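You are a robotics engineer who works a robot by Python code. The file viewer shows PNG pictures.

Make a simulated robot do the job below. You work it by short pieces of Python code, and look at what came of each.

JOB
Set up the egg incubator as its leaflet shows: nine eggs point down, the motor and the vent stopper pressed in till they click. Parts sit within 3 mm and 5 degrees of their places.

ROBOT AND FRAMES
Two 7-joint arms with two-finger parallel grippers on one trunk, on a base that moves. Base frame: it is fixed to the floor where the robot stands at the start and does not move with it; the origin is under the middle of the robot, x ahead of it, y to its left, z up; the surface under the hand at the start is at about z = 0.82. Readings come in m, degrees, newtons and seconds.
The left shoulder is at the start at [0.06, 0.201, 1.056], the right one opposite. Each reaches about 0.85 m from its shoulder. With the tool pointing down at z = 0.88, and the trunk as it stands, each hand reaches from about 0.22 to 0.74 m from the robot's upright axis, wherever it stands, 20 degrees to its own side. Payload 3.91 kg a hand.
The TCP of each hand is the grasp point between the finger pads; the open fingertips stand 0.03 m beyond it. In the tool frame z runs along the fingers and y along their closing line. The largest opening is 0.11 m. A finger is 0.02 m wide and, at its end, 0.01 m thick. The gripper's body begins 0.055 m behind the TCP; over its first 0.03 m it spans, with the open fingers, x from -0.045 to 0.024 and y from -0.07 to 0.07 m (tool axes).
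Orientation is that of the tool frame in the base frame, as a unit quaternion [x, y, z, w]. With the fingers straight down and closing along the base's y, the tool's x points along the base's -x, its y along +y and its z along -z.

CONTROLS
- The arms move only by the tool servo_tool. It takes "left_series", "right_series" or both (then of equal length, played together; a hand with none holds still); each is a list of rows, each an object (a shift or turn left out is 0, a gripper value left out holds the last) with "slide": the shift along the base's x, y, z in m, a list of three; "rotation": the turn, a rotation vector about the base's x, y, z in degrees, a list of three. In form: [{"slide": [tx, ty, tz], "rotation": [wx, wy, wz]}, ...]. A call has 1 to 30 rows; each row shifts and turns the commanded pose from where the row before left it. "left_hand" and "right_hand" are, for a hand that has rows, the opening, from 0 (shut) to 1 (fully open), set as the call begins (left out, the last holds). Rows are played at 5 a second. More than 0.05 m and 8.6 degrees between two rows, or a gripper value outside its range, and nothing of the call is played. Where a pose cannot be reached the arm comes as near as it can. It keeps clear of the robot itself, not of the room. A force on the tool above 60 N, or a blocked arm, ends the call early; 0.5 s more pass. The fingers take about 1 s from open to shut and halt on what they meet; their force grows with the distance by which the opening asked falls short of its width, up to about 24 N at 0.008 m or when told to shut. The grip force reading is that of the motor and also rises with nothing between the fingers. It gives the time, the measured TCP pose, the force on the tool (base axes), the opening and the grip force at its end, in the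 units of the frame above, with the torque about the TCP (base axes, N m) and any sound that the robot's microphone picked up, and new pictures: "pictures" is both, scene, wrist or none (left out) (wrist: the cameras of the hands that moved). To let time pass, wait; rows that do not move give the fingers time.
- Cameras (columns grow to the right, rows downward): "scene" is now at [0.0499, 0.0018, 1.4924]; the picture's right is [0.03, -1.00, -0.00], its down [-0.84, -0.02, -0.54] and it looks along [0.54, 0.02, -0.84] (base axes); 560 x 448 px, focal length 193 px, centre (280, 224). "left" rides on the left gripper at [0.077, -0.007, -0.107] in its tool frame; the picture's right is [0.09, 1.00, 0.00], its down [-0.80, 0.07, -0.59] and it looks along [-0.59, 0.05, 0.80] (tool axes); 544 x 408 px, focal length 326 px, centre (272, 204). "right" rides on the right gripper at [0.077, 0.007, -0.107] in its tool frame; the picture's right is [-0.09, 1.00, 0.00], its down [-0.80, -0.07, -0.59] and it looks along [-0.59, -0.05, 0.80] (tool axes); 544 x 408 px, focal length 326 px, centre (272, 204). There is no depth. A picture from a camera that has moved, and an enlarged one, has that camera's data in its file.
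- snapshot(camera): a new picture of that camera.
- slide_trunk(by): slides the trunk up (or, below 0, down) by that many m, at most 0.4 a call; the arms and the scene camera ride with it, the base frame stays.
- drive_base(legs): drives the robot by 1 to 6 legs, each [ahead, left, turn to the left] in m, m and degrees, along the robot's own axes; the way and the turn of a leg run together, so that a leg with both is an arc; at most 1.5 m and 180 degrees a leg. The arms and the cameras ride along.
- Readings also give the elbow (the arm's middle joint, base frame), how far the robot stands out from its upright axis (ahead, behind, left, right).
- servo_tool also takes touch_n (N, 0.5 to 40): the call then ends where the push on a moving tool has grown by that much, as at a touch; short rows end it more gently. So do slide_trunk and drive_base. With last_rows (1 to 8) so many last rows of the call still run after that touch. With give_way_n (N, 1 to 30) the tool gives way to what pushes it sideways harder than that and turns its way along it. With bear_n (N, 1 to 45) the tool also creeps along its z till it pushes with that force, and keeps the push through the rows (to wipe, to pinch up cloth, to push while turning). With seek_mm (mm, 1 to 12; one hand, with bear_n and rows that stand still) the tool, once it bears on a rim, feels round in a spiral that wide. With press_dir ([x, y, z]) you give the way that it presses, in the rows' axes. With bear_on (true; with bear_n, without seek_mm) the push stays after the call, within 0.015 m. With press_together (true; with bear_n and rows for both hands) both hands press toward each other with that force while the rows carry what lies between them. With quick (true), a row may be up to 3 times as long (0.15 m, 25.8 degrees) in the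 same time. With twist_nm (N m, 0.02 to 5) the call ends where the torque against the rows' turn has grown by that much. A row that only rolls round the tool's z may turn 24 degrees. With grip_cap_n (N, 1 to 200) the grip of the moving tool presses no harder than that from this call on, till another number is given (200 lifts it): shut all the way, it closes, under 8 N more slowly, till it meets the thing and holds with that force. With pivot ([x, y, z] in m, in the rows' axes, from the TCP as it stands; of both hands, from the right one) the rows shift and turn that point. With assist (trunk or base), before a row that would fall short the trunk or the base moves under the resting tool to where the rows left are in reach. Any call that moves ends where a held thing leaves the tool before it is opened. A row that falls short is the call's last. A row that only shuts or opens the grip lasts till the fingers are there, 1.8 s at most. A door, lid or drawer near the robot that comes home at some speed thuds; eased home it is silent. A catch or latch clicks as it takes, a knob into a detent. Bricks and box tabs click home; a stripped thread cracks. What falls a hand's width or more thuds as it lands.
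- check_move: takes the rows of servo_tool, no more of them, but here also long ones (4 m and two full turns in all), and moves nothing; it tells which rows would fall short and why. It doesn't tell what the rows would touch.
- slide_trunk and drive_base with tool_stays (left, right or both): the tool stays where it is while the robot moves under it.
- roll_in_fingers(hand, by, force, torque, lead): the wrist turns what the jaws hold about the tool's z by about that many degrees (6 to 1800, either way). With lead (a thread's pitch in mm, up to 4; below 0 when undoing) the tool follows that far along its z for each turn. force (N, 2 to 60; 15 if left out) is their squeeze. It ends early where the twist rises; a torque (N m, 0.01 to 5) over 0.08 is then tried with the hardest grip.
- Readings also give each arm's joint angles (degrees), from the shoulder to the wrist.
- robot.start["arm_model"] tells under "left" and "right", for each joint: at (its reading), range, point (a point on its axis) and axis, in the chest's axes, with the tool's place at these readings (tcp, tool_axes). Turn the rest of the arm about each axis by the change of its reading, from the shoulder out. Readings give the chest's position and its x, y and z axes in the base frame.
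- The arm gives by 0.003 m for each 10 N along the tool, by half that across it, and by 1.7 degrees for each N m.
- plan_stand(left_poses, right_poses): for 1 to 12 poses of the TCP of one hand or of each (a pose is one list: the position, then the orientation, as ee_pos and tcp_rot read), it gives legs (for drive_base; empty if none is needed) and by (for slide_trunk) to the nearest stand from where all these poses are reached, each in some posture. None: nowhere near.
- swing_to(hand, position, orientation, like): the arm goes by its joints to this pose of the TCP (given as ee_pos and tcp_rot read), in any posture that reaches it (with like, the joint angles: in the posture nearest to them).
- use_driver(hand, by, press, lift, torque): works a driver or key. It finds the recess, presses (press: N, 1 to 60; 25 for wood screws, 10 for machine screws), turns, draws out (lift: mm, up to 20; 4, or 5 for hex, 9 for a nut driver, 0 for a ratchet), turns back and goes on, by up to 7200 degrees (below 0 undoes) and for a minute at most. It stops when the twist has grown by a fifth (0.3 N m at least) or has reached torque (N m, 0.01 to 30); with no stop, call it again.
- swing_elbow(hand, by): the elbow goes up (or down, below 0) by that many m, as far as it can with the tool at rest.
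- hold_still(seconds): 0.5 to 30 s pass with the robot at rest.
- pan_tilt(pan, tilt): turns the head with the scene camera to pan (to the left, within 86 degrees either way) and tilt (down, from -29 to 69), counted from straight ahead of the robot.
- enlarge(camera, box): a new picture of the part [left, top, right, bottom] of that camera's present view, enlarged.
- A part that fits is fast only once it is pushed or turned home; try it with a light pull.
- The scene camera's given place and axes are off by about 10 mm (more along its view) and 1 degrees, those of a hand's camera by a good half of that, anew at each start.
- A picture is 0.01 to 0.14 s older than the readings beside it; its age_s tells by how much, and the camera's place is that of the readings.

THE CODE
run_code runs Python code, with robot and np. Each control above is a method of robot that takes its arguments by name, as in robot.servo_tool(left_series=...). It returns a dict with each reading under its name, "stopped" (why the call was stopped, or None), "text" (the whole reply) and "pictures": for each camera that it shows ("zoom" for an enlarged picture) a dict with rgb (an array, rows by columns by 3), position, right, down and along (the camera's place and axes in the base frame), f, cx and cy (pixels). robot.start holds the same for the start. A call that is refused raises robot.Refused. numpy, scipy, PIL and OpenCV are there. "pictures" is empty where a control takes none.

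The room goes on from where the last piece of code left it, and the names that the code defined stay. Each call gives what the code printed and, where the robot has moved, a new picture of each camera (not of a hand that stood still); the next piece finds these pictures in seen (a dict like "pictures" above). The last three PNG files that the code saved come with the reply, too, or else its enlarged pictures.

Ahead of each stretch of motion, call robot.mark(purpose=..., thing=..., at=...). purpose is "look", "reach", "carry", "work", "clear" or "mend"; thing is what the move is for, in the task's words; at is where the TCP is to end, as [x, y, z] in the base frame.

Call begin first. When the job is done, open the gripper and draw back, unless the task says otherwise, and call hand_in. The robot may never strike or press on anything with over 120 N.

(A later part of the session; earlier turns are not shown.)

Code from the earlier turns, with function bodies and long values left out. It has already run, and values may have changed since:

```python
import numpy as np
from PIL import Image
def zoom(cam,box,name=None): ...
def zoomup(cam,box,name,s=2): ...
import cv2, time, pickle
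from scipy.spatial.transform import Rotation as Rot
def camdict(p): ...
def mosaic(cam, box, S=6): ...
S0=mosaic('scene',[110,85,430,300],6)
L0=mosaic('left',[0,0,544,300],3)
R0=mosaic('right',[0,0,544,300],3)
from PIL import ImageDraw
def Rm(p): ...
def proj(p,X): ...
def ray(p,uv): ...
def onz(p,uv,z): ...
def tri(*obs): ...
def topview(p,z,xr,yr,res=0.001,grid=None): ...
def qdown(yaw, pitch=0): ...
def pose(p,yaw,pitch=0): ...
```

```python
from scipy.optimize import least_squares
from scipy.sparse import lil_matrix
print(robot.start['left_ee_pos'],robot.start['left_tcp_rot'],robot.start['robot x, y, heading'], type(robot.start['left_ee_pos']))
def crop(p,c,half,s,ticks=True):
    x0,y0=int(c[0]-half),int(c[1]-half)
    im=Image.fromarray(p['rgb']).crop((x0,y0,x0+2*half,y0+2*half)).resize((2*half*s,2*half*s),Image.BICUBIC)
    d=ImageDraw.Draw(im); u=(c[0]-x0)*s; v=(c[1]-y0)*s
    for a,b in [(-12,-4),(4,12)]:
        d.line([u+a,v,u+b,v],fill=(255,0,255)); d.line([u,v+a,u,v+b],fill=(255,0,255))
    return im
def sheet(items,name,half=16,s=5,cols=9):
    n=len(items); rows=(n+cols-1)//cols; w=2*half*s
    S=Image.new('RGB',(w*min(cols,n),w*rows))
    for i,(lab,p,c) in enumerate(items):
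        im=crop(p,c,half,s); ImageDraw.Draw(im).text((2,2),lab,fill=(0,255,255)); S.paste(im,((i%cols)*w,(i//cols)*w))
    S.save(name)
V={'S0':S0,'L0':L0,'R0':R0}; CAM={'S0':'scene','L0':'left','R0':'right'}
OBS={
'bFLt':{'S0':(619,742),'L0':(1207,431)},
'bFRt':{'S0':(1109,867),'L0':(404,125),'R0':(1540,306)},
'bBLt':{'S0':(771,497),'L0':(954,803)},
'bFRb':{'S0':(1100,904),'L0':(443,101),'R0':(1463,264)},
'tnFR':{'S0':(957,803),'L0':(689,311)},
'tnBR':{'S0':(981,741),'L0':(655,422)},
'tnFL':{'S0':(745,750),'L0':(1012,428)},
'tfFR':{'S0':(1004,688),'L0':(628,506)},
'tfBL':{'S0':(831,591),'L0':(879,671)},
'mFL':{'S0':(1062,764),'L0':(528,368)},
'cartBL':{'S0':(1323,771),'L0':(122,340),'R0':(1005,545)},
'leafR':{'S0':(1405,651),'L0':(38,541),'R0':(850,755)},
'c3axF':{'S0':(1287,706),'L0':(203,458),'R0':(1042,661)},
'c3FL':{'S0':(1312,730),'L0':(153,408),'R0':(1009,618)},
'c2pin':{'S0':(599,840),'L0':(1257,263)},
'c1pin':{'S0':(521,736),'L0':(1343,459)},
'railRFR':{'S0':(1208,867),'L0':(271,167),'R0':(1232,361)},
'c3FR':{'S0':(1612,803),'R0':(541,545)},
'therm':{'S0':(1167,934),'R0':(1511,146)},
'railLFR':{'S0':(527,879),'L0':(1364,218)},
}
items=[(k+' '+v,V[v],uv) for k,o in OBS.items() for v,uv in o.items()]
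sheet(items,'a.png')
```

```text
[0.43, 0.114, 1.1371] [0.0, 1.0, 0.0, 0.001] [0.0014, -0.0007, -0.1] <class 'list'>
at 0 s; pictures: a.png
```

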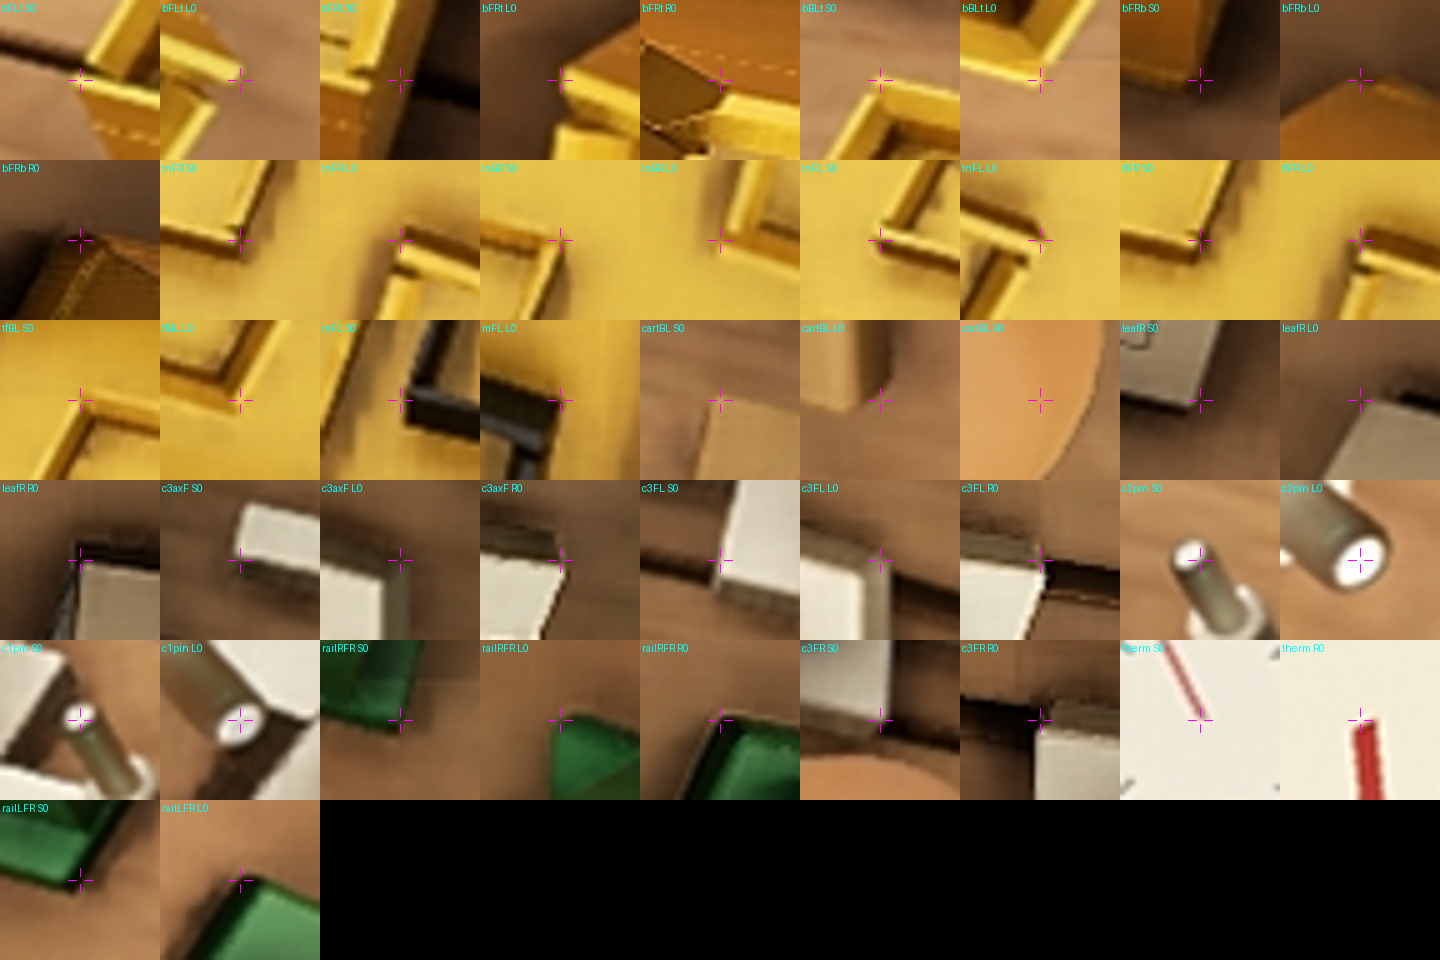

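```python
OBS={
'bFLt':{'S0':(618.5,742),'L0':(1207,429.5)},
'bFRt':{'S0':(1102.6,869.4),'L0':(404.6,123),'R0':(1541.6,308.4)},
'bBLt':{'S0':(771,497),'L0':(953.4,804)},
'bFRb':{'S0':(1097.6,906),'L0':(445.4,100.6),'R0':(1467,263.6)},
'tnFR':{'S0':(956.6,804),'L0':(688.4,312.2)},
'tnBR':{'S0':(981.4,739.6),'L0':(656,424)},
'tnFL':{'S0':(745.4,749.6),'L0':(1012.2,429.6)},
'tfFR':{'S0':(1003.4,690),'L0':(627.6,508)},
'tfBL':{'S0':(830.6,589.6),'L0':(878.2,673.8)},
'mFL':{'S0':(1063,763.6),'L0':(525,374.4)},
'cartBL':{'S0':(1321.4,769.6),'L0':(116,342)},
'leafR':{'S0':(1403.4,652.2),'L0':(45,541),'R0':(850.6,755.6)},
'c3axF':{'S0':(1286,704.6),'L0':(199.6,462.2),'R0':(1043,662.6)},
'c3FL':{'S0':(1312,733.6),'L0':(150,410.4),'R0':(1010,621.4)},
'c2pin':{'S0':(596.6,838.8),'L0':(1257.2,263.6)},
'c1pin':{'S0':(521,735.2),'L0':(1343.2,459.8)},
'railRFR':{'S0':(1208.4,869.6),'L0':(271,166.2),'R0':(1233,360)},
'c3FR':{'S0':(1613.6,802),'R0':(540.4,547)},
'therm':{'S0':(1168,934),'R0':(1511.8,146.4)},
'railLFR':{'S0':(525.4,880.6),'L0':(1365,217.2)},
}
DELTA={'scene':np.zeros(6),'left':np.zeros(6),'right':np.zeros(6)}
VD={}  # per-view extra corrections
def corr(p,cam,d=None,vd=None):
    d=DELTA[cam] if d is None else d
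    if vd is not None: d=d+vd
    R=Rm(p); q=dict(p)
    q['position']=np.array(p['position'])+d[3:]@R
    R2=Rot.from_rotvec(d[:3]).as_matrix()@R
    q['right'],q['down'],q['along']=R2
    return q
def C(v): return corr(V[v],CAM[v],vd=VD.get(v))
ZT=[0.82]
def BA(OBS,plane=(),sig=1.0,view_sig=(0.0005,0.0003),extra=None,verbose=True,zt_prior=(0.82,0.01)):
    global DELTA,VD
    names=[k for k in OBS if len(OBS[k])>=2]
    views=sorted({v for k in names for v in OBS[k]}); cams=['scene','left','right']
    Cs={v:C(v) for v in views}
    X0=np.array([tri(*[(Cs[v],uv) for v,uv in OBS[k].items()])[0] for k in names])
    isP=np.array([k.startswith('T_') or k in plane for k in names])
    for i,k in enumerate(names):
        if isP[i]:
            v,uv=next(iter(OBS[k].items())); X0[i]=onz(Cs[v],uv,ZT[0])
    idx={v:(np.array([i for i,k in enumerate(names) if v in OBS[k]]),np.array([OBS[k][v] for k in names if v in OBS[k]])) for v in views}
    nv=len(views); off=19+6*nv
    x0=np.concatenate([DELTA[c] for c in cams]+[ZT]+[VD.get(v,np.zeros(6)) for v in views]+[X0.ravel()])
    pri={'scene':[0.015]*3+[0.008,0.008,0.015],'left':[0.008]*3+[0.004,0.004,0.008],'right':[0.008]*3+[0.004,0.004,0.008]}
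    def res(x):
        X=x[off:].reshape(-1,3); out=[]
        for j,v in enumerate(views):
            ci=cams.index(CAM[v]); p=corr(V[v],CAM[v],x[6*ci:6*ci+6],x[19+6*j:25+6*j])
            e=(proj(p,X[idx[v][0]])-idx[v][1])/sig
            n=np.linalg.norm(e,axis=1,keepdims=True); e=e*np.sqrt(4*np.log1p(n**2/4))/np.maximum(n,1e-9)
            out.append(e.ravel())
        out.append((X[isP,2]-x[18])/0.0003)
        out.append(np.concatenate([x[6*i:6*i+6]/pri[c] for i,c in enumerate(cams)]))
        out.append([(x[18]-zt_prior[0])/zt_prior[1]])
        out.append(x[19:off]/np.tile([view_sig[0]]*3+[view_sig[1]]*3,nv))
        if extra: out.append(extra({c:x[6*i:6*i+6] for i,c in enumerate(cams)}))
        return np.concatenate(out)
    m=len(res(x0)); Sp=lil_matrix((m,len(x0)),dtype=int); r=0
    for j,v in enumerate(views):
        ci=cams.index(CAM[v])
        for i in idx[v][0]:
            Sp[r:r+2,6*ci:6*ci+6]=1; Sp[r:r+2,19+6*j:25+6*j]=1; Sp[r:r+2,off+3*i:off+3*i+3]=1; r+=2
    for i in np.where(isP)[0]: Sp[r,18]=1; Sp[r,off+3*i+2]=1; r+=1
    for i in range(off): Sp[r,i]=1; r+=1
    Sp[r:,:18]=1
    from scipy.optimize._numdiff import approx_derivative, group_columns
    import scipy.sparse as sp, scipy.sparse.linalg as spl
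    Sp=Sp.tocsr(); g=group_columns(Sp); x=x0.copy(); lam=1e-4; f=res(x)
    for it in range(40):
        J=approx_derivative(res,x,method='2-point',abs_step=1e-7,sparsity=(Sp,g)).tocsr()
        H=(J.T@J).tocsc(); gr=J.T@f
        for _ in range(8):
            dx=spl.spsolve((H+lam*sp.diags(H.diagonal())).tocsc(),-gr); f2=res(x+dx)
            if f2@f2<f@f: break
            lam*=10
        imp=f@f-f2@f2
        if imp<=0: break
        x=x+dx; f=f2; lam=max(lam/10,1e-12)
        if imp<1e-3: break
    for i,c in enumerate(cams): DELTA[c]=x[6*i:6*i+6].copy()
    for j,v in enumerate(views): VD[v]=x[19+6*j:25+6*j].copy()
    ZT[0]=x[18]; X=x[off:].reshape(-1,3)
    P={k:X[i] for i,k in enumerate(names)}
    E={k:max(np.linalg.norm(proj(C(v),P[k])[0]-uv) for v,uv in OBS[k].items()) for k in names}
    if verbose:
        lu=spl.splu(H); sd=np.sqrt(np.array([lu.solve(np.eye(1,len(x),i).ravel())[i] for i in range(19)]))
        for i,c in enumerate(cams): print(c,'deg',np.degrees(DELTA[c][:3]).round(2),'mm',(DELTA[c][3:]*1e3).round(1),'sd',np.degrees(sd[6*i:6*i+3]).round(2),(sd[6*i+3:6*i+6]*1e3).round(1))
        print('table z',round(ZT[0],4),round(sd[18],4),'n',len(names),'median err',np.median(list(E.values())).round(2),'cost',round(f@f))
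    return P,E
P,E=BA(OBS,plane=('bFRb','railRFR','railLFR'))
for k in P: print(k,P[k],round(E[k],1))
```

```text
scene deg [-0.1   0.37 -0.31] mm [-4.8 -1.1  9.2] sd [0.35 0.32 0.28] [4.3 4.2 7.4]
left deg [-0.09 -0.34 -0.31] mm [ 0.7 -0.5 -9.9] sd [0.35 0.29 0.29] [3.4 3.2 5. ]
right deg [0.3  0.42 0.32] mm [-1.6  0.  10.4] sd [0.34 0.38 0.29] [3.6 3.1 5. ]
table z 0.8251 0.0066 n 20 median err 0.48 cost 20
bFLt [0.516  0.2925 0.8729] 0.5
bFRt [ 0.425  -0.0282  0.8717] 0.5
bBLt [0.7372 0.2196 0.8885] 0.1
bFRb [ 0.4253 -0.0273  0.8253] 1.7
tnFR [0.4985 0.0685 0.8325] 0.2
tnBR [0.5517 0.0542 0.835 ] 0.6
tnFL [0.5423 0.2208 0.8314] 0.8
tfFR [0.5982 0.04   0.8343] 0.3
tfBL [0.6853 0.1746 0.8448] 0.1
mFL [ 0.5317 -0.0037  0.8361] 0.1
cartBL [ 0.5331 -0.1825  0.8326] 0.1
leafR [ 0.6459 -0.2563  0.8281] 0.7
c3axF [ 0.5928 -0.1649  0.8291] 0.8
c3FL [ 0.5676 -0.1806  0.8287] 0.6
c2pin [0.4514 0.2982 0.8542] 0.2
c1pin [0.5339 0.369  0.8543] 0.5
railRFR [ 0.4552 -0.1013  0.8249] 1.3
c3FR [ 0.5077 -0.3746  0.8364] 0.1
therm [ 0.3718 -0.0644  0.8899] 0.1
railLFR [0.4364 0.3509 0.8251] 1.2
at 0 s; pictures: none, as the robot has not moved
```

```python
def rect(p,z,xr,yr,res):
    xs=np.arange(xr[1],xr[0],-res)-res/2; ys=np.arange(yr[1],yr[0],-res)-res/2
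    Y,X=np.meshgrid(ys,xs); P=np.stack([X.ravel(),Y.ravel(),np.full(X.size,z)],1)
    dep=((P-p['position'])@Rm(p)[2]).reshape(X.shape)
    uv=proj(p,P).astype(np.float32)-0.5
    u=uv[:,0].reshape(X.shape); v=uv[:,1].reshape(X.shape)
    im=cv2.remap(p['rgb'],u,v,cv2.INTER_LINEAR)
    ok=(u>3)&(v>3)&(u<p['rgb'].shape[1]-8)&(v<p['rgb'].shape[0]-4)&(dep>0.02)
    return im,ok,X,Y
def woodmask(im):
    h=cv2.cvtColor(cv2.GaussianBlur(im,(0,0),1.0),cv2.COLOR_RGB2HSV).astype(int)
    return (h[...,0]>=5)&(h[...,0]<=17)&(h[...,1]>70)&(h[...,1]<200)&(h[...,2]>45)
def hp(im):
    g=np.log(cv2.cvtColor(im,cv2.COLOR_RGB2GRAY).astype(np.float32)+10)
    return cv2.GaussianBlur(g,(0,0),1.2)-cv2.GaussianBlur(g,(0,0),5)
def planematch(va,vb,z=None,xr=(0.2,1.0),yr=(-0.55,0.72),res=0.0006,half=22,srch=10,step=24,thr=0.75):
    z=ZT[0] if z is None else z
    pa,pb=C(va),C(vb)
    A,oa,X,Y=rect(pa,z,xr,yr,res); B,ob,_,_=rect(pb,z,xr,yr,res)
    m=(oa&ob&woodmask(A)&woodmask(B)).astype(np.uint8)
    m=cv2.erode(m,np.ones((2*half+5,2*half+5),np.uint8),borderValue=0)
    a,b=hp(A),hp(B); out=[]
    for i in range(half+srch+1,a.shape[0]-half-srch-1,step):
        for j in range(half+srch+1,a.shape[1]-half-srch-1,step):
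            if not m[i,j]: continue
            r=cv2.matchTemplate(b[i-half-srch:i+half+srch+1,j-half-srch:j+half+srch+1],a[i-half:i+half+1,j-half:j+half+1],cv2.TM_CCOEFF_NORMED)
            k=np.unravel_index(r.argmax(),r.shape)
            if r[k]<thr or min(k)<1 or max(k)>2*srch-1: continue
            w=r[k[0]-1:k[0]+2,k[1]-1:k[1]+2].astype(float)
            g=np.array([w[2,1]-w[0,1],w[1,2]-w[1,0]])/2; Hh=np.array([[w[2,1]+w[0,1]-2*w[1,1],(w[2,2]+w[0,0]-w[2,0]-w[0,2])/4],[0,w[1,2]+w[1,0]-2*w[1,1]]]); Hh[1,0]=Hh[0,1]
            ev=np.linalg.eigvalsh(Hh)
            if ev[1]>-0.02: continue
            d=np.array(k)-srch-np.linalg.solve(Hh,g)
            Pa=np.array([X[i,j],Y[i,j],z]); Pb=Pa-np.array([d[0],d[1],0])*res
            out.append((proj(pa,Pa)[0],proj(pb,Pb)[0],Pa,d,r[k]))
    return out
for pr in [('S0','L0'),('S0','R0'),('L0','R0')]:
    o=planematch(*pr,srch=14,thr=0.7); print(pr,len(o))
    for q in o[::max(1,len(o)//12)]: print('  ',q[2][:2].round(3),q[3].round(1),round(q[4],2))
    for i,q in enumerate(o): OBS[f'T_{pr[0]}{pr[1]}_{i}']={pr[0]:tuple(q[0]),pr[1]:tuple(q[1])}
P,E=BA(OBS,plane=('bFRb','railRFR','railLFR'))
for k in P:
    if not k.startswith('T_'): print(k,P[k],round(E[k],1))
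```

```text
('S0', 'L0') 35
   [0.819 0.294] [4.4 3.8] 0.92
   [0.805 0.294] [3.8 3.8] 0.74
   [0.79 0.28] [4.1 3.5] 0.76
   [0.704 0.597] [ 3.1 10.4] 0.97
   [0.689 0.597] [ 2.5 10.2] 0.95
   [0.689 0.568] [2.6 8.9] 0.94
   [0.675 0.582] [2.  9.5] 0.97
   [0.675 0.553] [2.2 8.5] 0.97
   [0.661 0.51 ] [1.4 7.2] 0.97
   [ 0.545 -0.167] [-0.9 -0.1] 0.93
   [ 0.531 -0.152] [-1.2 -1. ] 0.95
   [ 0.517 -0.152] [-1.3 -1. ] 0.91
   [0.502 0.395] [-1.9  2.3] 0.79
   [ 0.502 -0.152] [-1.2 -0.7] 0.93
   [0.488 0.28 ] [-2.2  0. ] 0.94
   [ 0.488 -0.152] [-0.8  1.3] 0.8
   [ 0.473 -0.152] [-0.3  3.4] 0.81
   [0.416 0.049] [-1.8 -1.2] 0.93
('S0', 'R0') 46
   [ 0.661 -0.296] [ 0.9 -0.2] 0.96
   [ 0.646 -0.296] [ 0.8 -0.1] 0.92
   [ 0.545 -0.167] [-0.2  1.1] 0.86
   [ 0.517 -0.152] [-0.5  1.3] 0.85
   [ 0.502 -0.152] [-0.7  1.6] 0.86
   [ 0.488 -0.138] [-0.8  2. ] 0.89
   [ 0.473 -0.138] [-0.9  2.1] 0.92
   [ 0.459 -0.138] [-1.   2.2] 0.9
   [ 0.445 -0.411] [-2.  -1.6] 0.97
   [ 0.43  -0.397] [-2.1 -1.6] 0.95
   [ 0.416 -0.411] [-2.3 -1.7] 0.97
   [ 0.401 -0.123] [-2.5  2.1] 0.91
   [ 0.387 -0.109] [-2.4  3.5] 0.93
   [ 0.387 -0.397] [-2.8 -1.4] 0.96
   [ 0.373 -0.109] [-2.7  3.4] 0.93
   [ 0.358 -0.109] [-3.2  3.6] 0.91
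('L0', 'R0') 9
   [ 0.545 -0.167] [0.9 1.7] 0.78
   [ 0.531 -0.152] [1.  2.9] 0.91
   [ 0.517 -0.152] [0.8 2.9] 0.88
   [ 0.502 -0.152] [0.4 1.9] 0.8
   [ 0.488 -0.138] [0.5 3.1] 0.93
   [ 0.473 -0.138] [0.3 2.8] 0.94
   [ 0.459 -0.138] [0.2 2.6] 0.9
   [ 0.416 -0.066] [-0.2  5.7] 0.95
   [ 0.416 -0.08 ] [-0.1  5.7] 0.95
scene deg [ 0.1   0.23 -0.39] mm [-8.8 -3.4  9.8] sd [0.17 0.21 0.25] [3.4 3.1 7.1]
left deg [ 0.13 -0.6  -0.4 ] mm [ 0.1 -2.5 -9.9] sd [0.18 0.2  0.25] [3.4 3.  4.9]
right deg [-0.07  0.28  0.13] mm [-1.8  1.7  8.5] sd [0.19 0.28 0.26] [3.6 2.8 4.9]
table z 0.8221 0.0063 n 110 median err 0.23 cost 122
bFLt [0.5151 0.2935 0.8741] 0.6
bFRt [ 0.4245 -0.026   0.8726] 0.3
bBLt [0.7706 0.2312 0.8579] 0.0
bFRb [ 0.4255 -0.0262  0.8222] 11.6
tnFR [0.4979 0.0703 0.833 ] 0.1
tnBR [0.5514 0.056  0.8347] 0.4
tnFL [0.5422 0.2225 0.831 ] 1.0
tfFR [0.5984 0.0417 0.8332] 0.4
tfBL [0.6921 0.1779 0.8367] 0.1
mFL [ 0.5313 -0.0018  0.8359] 0.2
cartBL [ 0.5334 -0.1808  0.8307] 0.1
leafR [ 0.6473 -0.2556  0.825 ] 0.7
c3axF [ 0.5934 -0.1633  0.8272] 0.7
c3FL [ 0.5682 -0.1791  0.8267] 0.8
c2pin [0.4506 0.2991 0.8556] 0.0
c1pin [0.5327 0.3695 0.8563] 0.2
railRFR [ 0.4555 -0.099   0.8223] 2.2
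c3FR [ 0.5106 -0.3765  0.8296] 0.9
therm [ 0.3712 -0.062   0.8904] 0.3
railLFR [0.4369 0.3543 0.8221] 1.1
at 0 s; pictures: none, as the robot has not moved
```

```python
OBS.pop('bFRb')
P,E=BA(OBS,plane=('railRFR','railLFR'))
cS=C('S0'); zt=0.873
cor=[onz(cS,uv,zt) for uv in [(618.5,742),(1102.6,869.4),(1192,589),(771,497)]]
print(np.array(cor)); print([np.linalg.norm(cor[i]-cor[(i+1)%4]).round(4) for i in range(4)])
BC=np.mean(cor,0)[:2]; d=(cor[0]-cor[1]+cor[3]-cor[2]); BY=-np.degrees(np.arctan2(d[0],d[1])); print(BC,BY)
# base axes: a to the right along the length, b away from the robot
def ax(yaw):
    t=np.radians(yaw); return np.array([np.sin(t),-np.cos(t),0]),np.array([np.cos(t),np.sin(t),0])
def W(a,b,z):
    ea,eb=ax(BY); return np.array([BC[0],BC[1],z])+a*ea+b*eb
def AB(X):
    ea,eb=ax(BY); X=np.array(X,float); d=X-np.array([BC[0],BC[1],0]); return np.stack([d@ea,d@eb,X[...,2]],-1)
def tv(p,z,ar,br,res=0.0005,grid=0.02,lines=False):
    ea,eb=ax(BY)
    A,B=np.meshgrid(np.arange(ar[0],ar[1],res)+res/2,np.arange(br[1],br[0],-res)-res/2)
    Pw=np.array([BC[0],BC[1],z])+A.reshape(-1,1)*ea+B.reshape(-1,1)*eb
    uv=proj(p,Pw).astype(np.float32)-0.5
    im=cv2.remap(p['rgb'],uv[:,0].reshape(A.shape),uv[:,1].reshape(A.shape),cv2.INTER_CUBIC)
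    I=Image.fromarray(im); d=ImageDraw.Draw(I)
    As=np.arange(np.ceil(ar[0]/grid-1e-9)*grid,ar[1],grid); Bs=np.arange(np.ceil(br[0]/grid-1e-9)*grid,br[1],grid)
    for a in As:
        u=(a-ar[0])/res; d.text((u+2,1),f"{a*1e3:.0f}",fill=(0,255,255))
        for b in Bs:
            v=(br[1]-b)/res; d.line([u-2,v,u+2,v],fill=(0,255,255)); d.line([u,v-2,u,v+2],fill=(0,255,255))
    for b in Bs: d.text((1,(br[1]-b)/res+1),f"{b*1e3:.0f}",fill=(0,255,255))
    return I
tv(C('L0'),0.831,(-0.2,0.28),(-0.15,0.15),0.00033).save('a.png')
tv(C('S0'),0.826,(-0.55,0.62),(-0.28,0.4),0.0007,0.05).save('b.png')
```

```text
scene deg [ 0.14  0.22 -0.4 ] mm [-9.1 -3.7 10.1] sd [0.17 0.21 0.25] [3.4 3.1 7.1]
left deg [ 0.09 -0.61 -0.42] mm [ 0.2 -2.6 -9.8] sd [0.18 0.2  0.25] [3.4 3.  4.9]
right deg [-0.12  0.22  0.1 ] mm [-1.9  1.7  8.4] sd [0.19 0.28 0.26] [3.6 2.8 4.9]
table z 0.8222 0.0063 n 109 median err 0.24 cost 103
[[ 0.5154  0.2936  0.873 ]
 [ 0.4241 -0.0255  0.873 ]
 [ 0.6615 -0.093   0.873 ]
 [ 0.7528  0.2258  0.873 ]]
[np.float64(0.3319), np.float64(0.2468), np.float64(0.3317), np.float64(0.2469)]
[0.5884 0.1002] -15.966160632594002
at 0 s; pictures: a.png, b.png
```

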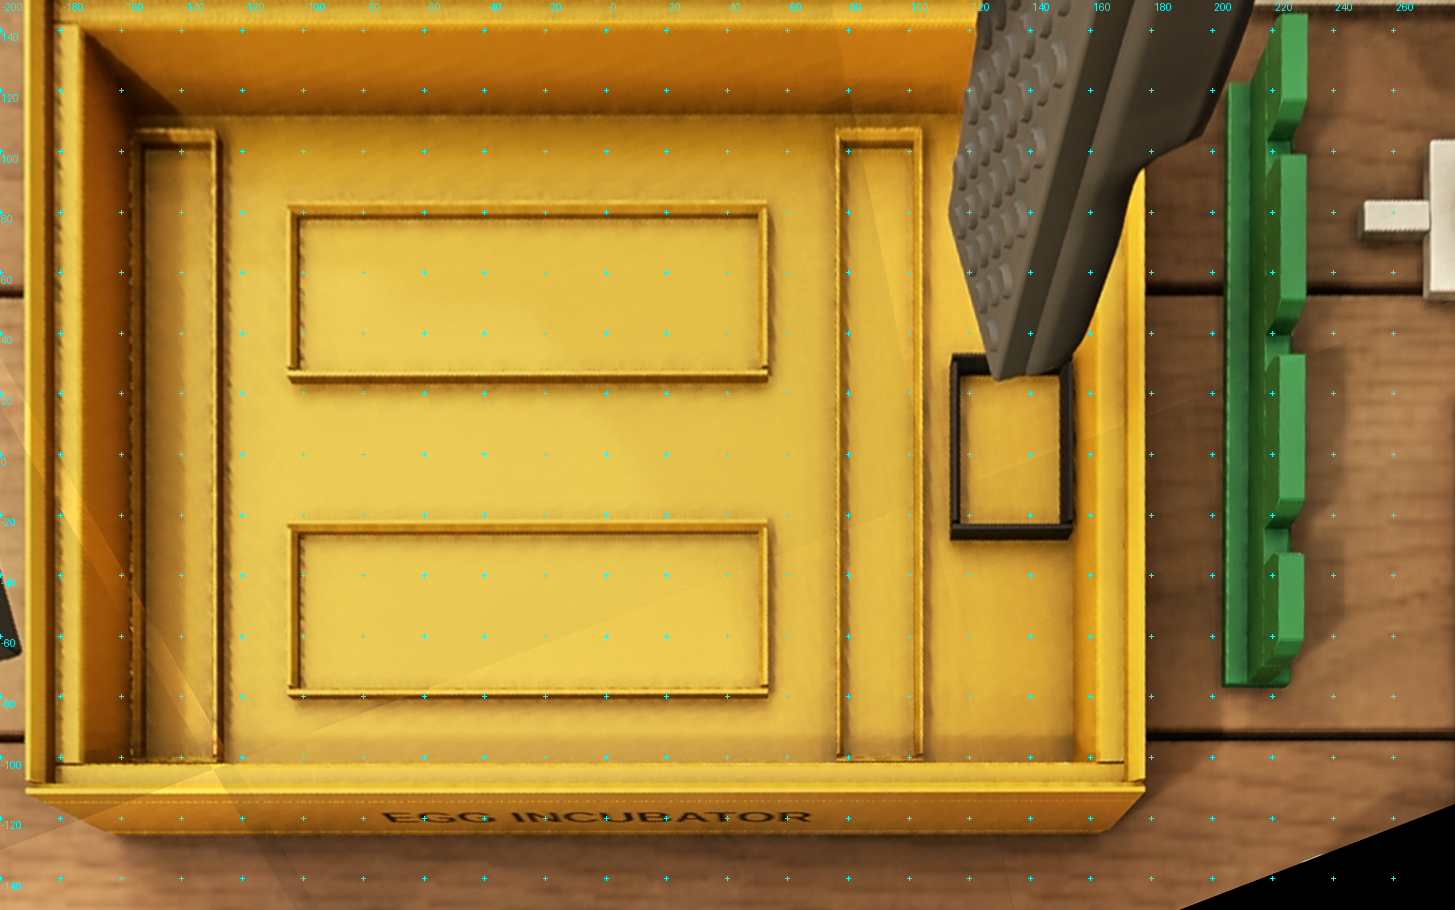

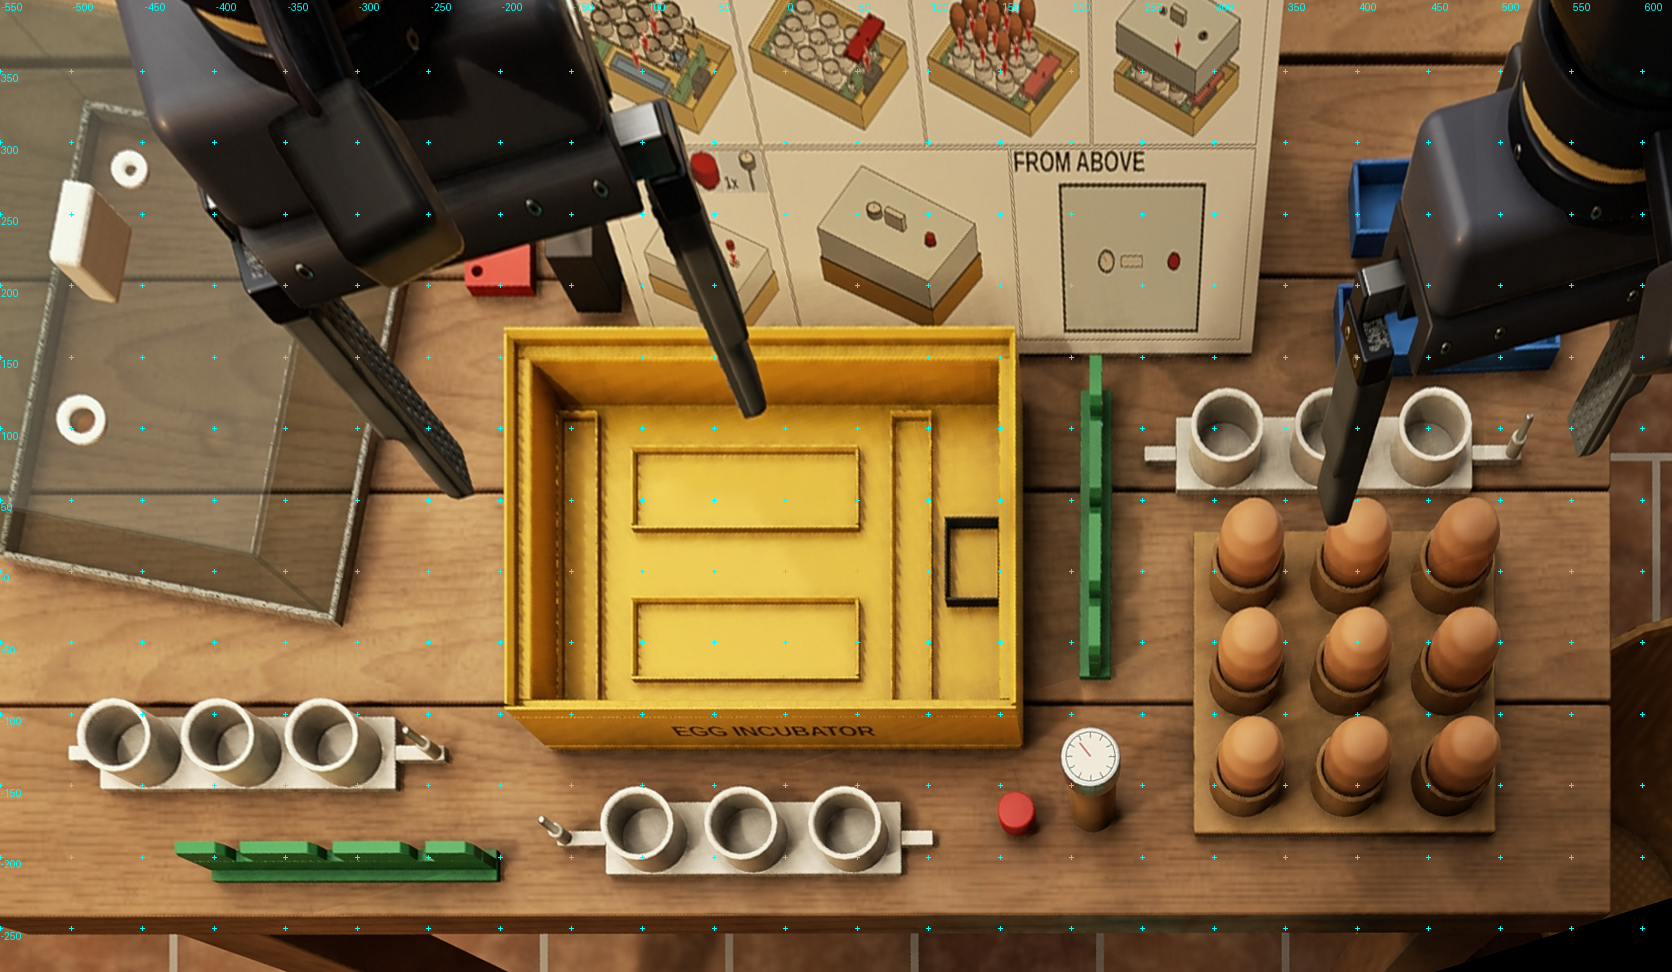

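```python
zt_=corr(zoom('scene',[140,224,420,448]),'scene')
outl=[(245,350),(330,330),(430,305),(540,299),(650,303),(760,322),(860,355),(900,372),(195,635),(140,880),(965,665),(1002,890)]
ped=[(400,345),(450,375),(480,420),(490,470),(483,530),(455,580),(410,620)]
for z in (0.80,0.84,0.87,0.89):
    print(z,[onz(zt_,np.array(u)/2,z)[:2].round(3).tolist() for u in outl])
    a0=np.array([0.0587+0.0013,0.1465-0.0006,0.906]); ad=np.array([0,0.3432,0.9393])
    print('   r',[round(float(np.linalg.norm(np.cross(onz(zt_,np.array(u)/2,z)-a0,ad))),4) for u in ped])
cS=C('S0')
print('left foot',[AB(onz(cS,u,0.0)) for u in [(570,1136),(594,1100),(535,1126)]])
def onplane(p,uv,n,c):
    d=ray(p,uv); return p['position']+d*(c-n@p['position'])/(n@d)
ea,eb=ax(BY)
print('leaf BR',AB(onz(cS,(1403.4,652.2),0.825)))
aR=AB(onz(cS,(1403.4,652.2),0.825))[0]
TR=onplane(cS,(1547,197),ea,ea@W(aR,0,0)); print('leaf TR',AB(TR),'TL',AB(onz(cS,(913,101),TR[2])))
print('table corners',AB(onz(cS,(42,773),0.822)),AB(onz(cS,(1778,1283),0.822)))
print('robot',AB([0,0,0]))
def crops(items,name,s=3):
    ims=[Image.fromarray(p['rgb']).crop(b).resize(((b[2]-b[0])*s,(b[3]-b[1])*s),Image.BICUBIC) for p,b in items]
    S=Image.new('RGB',(sum(i.width for i in ims),max(i.height for i in ims))); x=0
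    for i in ims: S.paste(i,(x,0)); x+=i.width
    S.save(name)
crops([(S0,(1270,740,1660,1130))],'a.png',3)
```

```text
0.8 [[0.15, 0.277], [0.167, 0.21], [0.189, 0.129], [0.196, 0.037], [0.195, -0.056], [0.182, -0.147], [0.159, -0.225], [0.147, -0.254], [-0.031, 0.267], [-0.148, 0.268], [-0.033, -0.261], [-0.137, -0.256]]
   r [0.1051, 0.0758, 0.0514, 0.037, 0.0421, 0.0584, 0.08]
0.84 [[0.145, 0.261], [0.161, 0.198], [0.181, 0.122], [0.188, 0.035], [0.187, -0.052], [0.175, -0.137], [0.153, -0.211], [0.142, -0.239], [-0.026, 0.252], [-0.136, 0.253], [-0.028, -0.245], [-0.126, -0.241]]
   r [0.0932, 0.0739, 0.06, 0.0532, 0.0559, 0.0632, 0.0752]
0.87 [[0.141, 0.25], [0.156, 0.189], [0.175, 0.117], [0.182, 0.034], [0.181, -0.049], [0.169, -0.13], [0.149, -0.201], [0.138, -0.227], [-0.022, 0.241], [-0.127, 0.242], [-0.024, -0.233], [-0.117, -0.229]]
   r [0.087, 0.0757, 0.0688, 0.0656, 0.0672, 0.0697, 0.0751]
0.89 [[0.138, 0.242], [0.153, 0.184], [0.172, 0.114], [0.178, 0.033], [0.177, -0.047], [0.166, -0.126], [0.146, -0.194], [0.135, -0.22], [-0.02, 0.233], [-0.121, 0.234], [-0.021, -0.225], [-0.112, -0.221]]
   r [0.0844, 0.0785, 0.0754, 0.0739, 0.075, 0.0752, 0.0766]
left foot [array([-0.4847, -0.205 ,  0.    ]), array([-0.4785, -0.1521,  0.    ]), array([-0.5354, -0.2069,  0.    ])]
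leaf BR [0.3261 0.154  0.825 ]
leaf TR [0.3261 0.3121 1.0825] TL [-0.0997  0.3111  1.0825]
table corners [-0.577  -0.2386  0.822 ] [ 0.5789 -0.2368  0.822 ]
robot [ 0.2582 -0.5382  0.    ]
at 0 s; pictures: a.png
```

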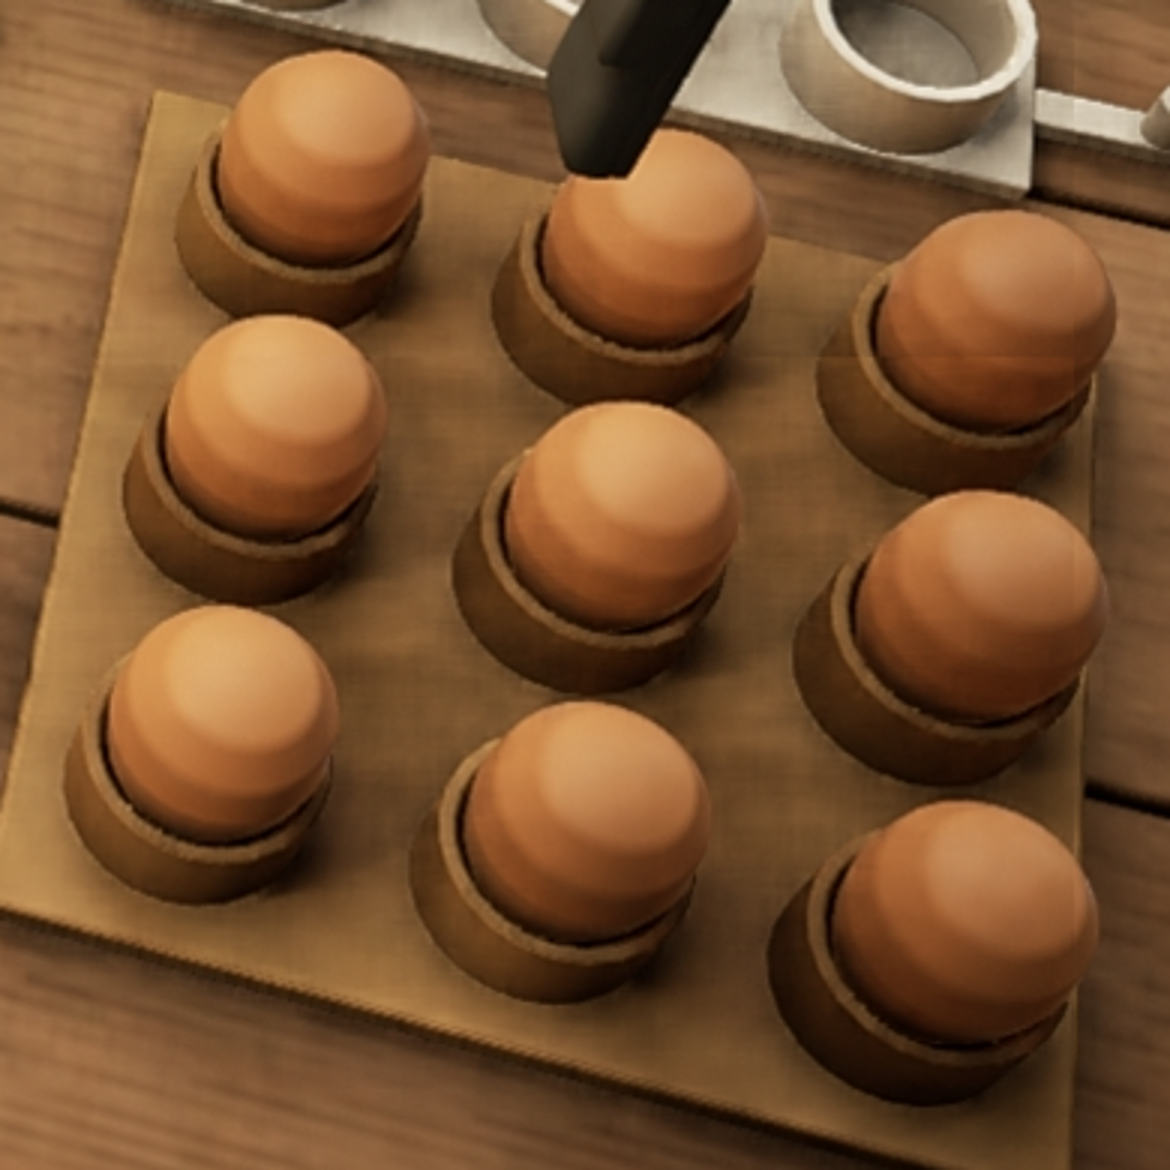

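```python
STATE={}
def upd(r,show=True,hand=None):
    global STATE
    STATE.update({k:v for k,v in r.items() if k not in('pictures','text')})
    if show:
        for h in ([hand] if hand else ['left','right']):
            p=np.array(STATE[h+'_ee_pos']); R=Rot.from_quat(STATE[h+'_tcp_rot'])
            e=(R*Rot.from_quat([0,1,0,0]).inv()).as_euler('ZYX',degrees=True)
            print(h,'ab',(AB(p)*1e3).round(1),'ypr',(e-[BY,0,0]).round(2),'open',STATE[h+'_opening'],'gf',STATE[h+'_grip_force'],'F',STATE[h+'_wrist_force'],'T',STATE[h+'_ft_torque'],'q',STATE[h+'_joint angles'])
        ex={k:v for k,v in r.items() if k not in robot.start and k not in('pictures','text')}
        print('t',r.get('time_s'),'stopped',r.get('stopped'),ex)
    return r
upd(robot.start,False)
tgt=W(0.12,-0.462,0)-np.array([0.0014,-0.0007,0]); print(tgt)
robot.mark(purpose='reach',thing='water trough',at=[float(x) for x in W(0.465,0.163,0.858)])
r=upd(robot.drive_base(legs=[[float(tgt[0]),float(tgt[1]),0.0]])); print(r['text'])
```

```text
[0.1098 0.1126 0.    ]
left ab [ -76.1  -95.  1137.1] ypr [15.97  0.    0.  ] open 0.1099 gf 0.1 F [-0.1, 0.7, 0.4] T [-0.01, 0.01, -0.02] q [-23.9, 19.0, 2.8, 86.0, -18.8, 84.7, 30.0]
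right ab [ 285.6  -53.4 1071.8] ypr [15.97  0.11  0.  ] open 0.1102 gf 0.0 F [-0.2, 0.8, -0.4] T [0.01, 0.02, -0.01] q [-10.0, 3.5, -3.9, 107.6, -20.7, 72.2, 13.1]
t 5.8 stopped stopped in leg 1: the robot was blocked (the scanner: something stands in the base's way); the commanded pose is now the measured one {'stops so far': 1, 'stopped in leg 1': "the robot was blocked (the scanner: something stands in the base's way); the commanded pose is now the measured one"}
time_s: 5.8
left_ee_pos: [0.518, 0.1995, 1.1371]
left_tcp_rot: [0.0, 1.0, 0.0, 0.0]
left_wrist_force: [-0.1, 0.7, 0.4]
left_ft_torque: [-0.01, 0.01, -0.02]
left_opening: 0.1099
left_grip_force: 0.1
left_joint angles: [-23.9, 19.0, 2.8, 86.0, -18.8, 84.7, 30.0]
left_elbow: [0.2495, 0.357, 1.3702]
right_ee_pos: [0.4585, -0.1597, 1.0718]
right_tcp_rot: [0.0, 1.0, 0.0, -0.001]
right_wrist_force: [-0.2, 0.8, -0.4]
right_ft_torque: [0.01, 0.02, -0.01]
right_opening: 0.1102
right_grip_force: 0.0
right_joint angles: [-10.0, 3.5, -3.9, 107.6, -20.7, 72.2, 13.1]
right_elbow: [0.168, -0.228, 1.3715]
trunk travel left (down, up): [-0.5, 0.09]
robot x, y, heading: [0.0859, 0.088, 0.2]
stands out: [0.482, 0.287, 0.342, 0.38]
chest position: [0.0892, 0.0862, 1.0554]
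chest axes: [[1.0, -0.0001, -0.0014], [0.0001, 1.0, 0.0003], [0.0014, -0.0003, 1.0]]
head pan, tilt: [1.7, 57.3]
stops so far: 1
stopped in leg 1: the robot was blocked (the scanner: something stands in the base's way); the commanded pose is now the measured one
at 6 s; pictures: scene, right, left
```

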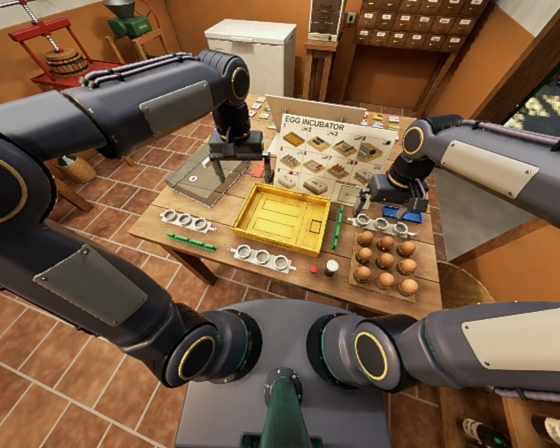

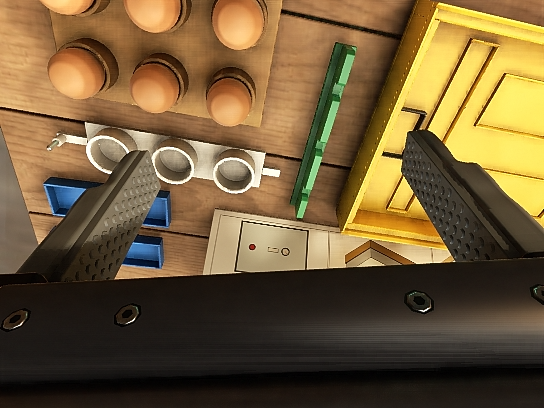

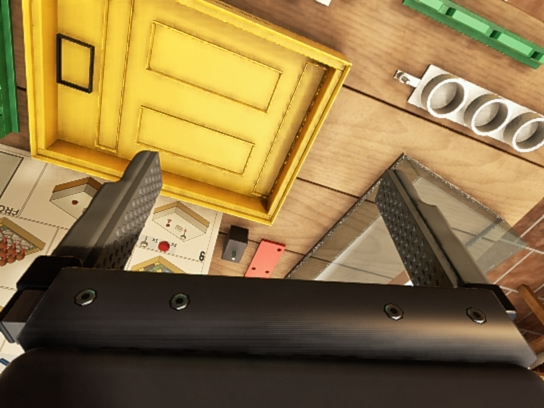

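```python
print(AB([0.0859,0.088,0]),AB([0.0892,0.0862,0]))
def addview(name,cam,box,S):
    V[name]=mosaic(cam,box,S); CAM[name]=cam; V[name]['state']=dict(STATE); return V[name]
addview('S1','scene',[120,100,450,320],6); addview('L1','left',[0,0,543,300],3); addview('R1','right',[0,0,543,300],3)
Image.fromarray(V['S1']['rgb']).save('a.png')
z=zoomup('left',[205,205,305,285],'b.png')
```

```text
[ 0.15   -0.4798  0.    ] [ 0.1508 -0.4761  0.    ]
at 6 s; pictures: a.png, b.png
```

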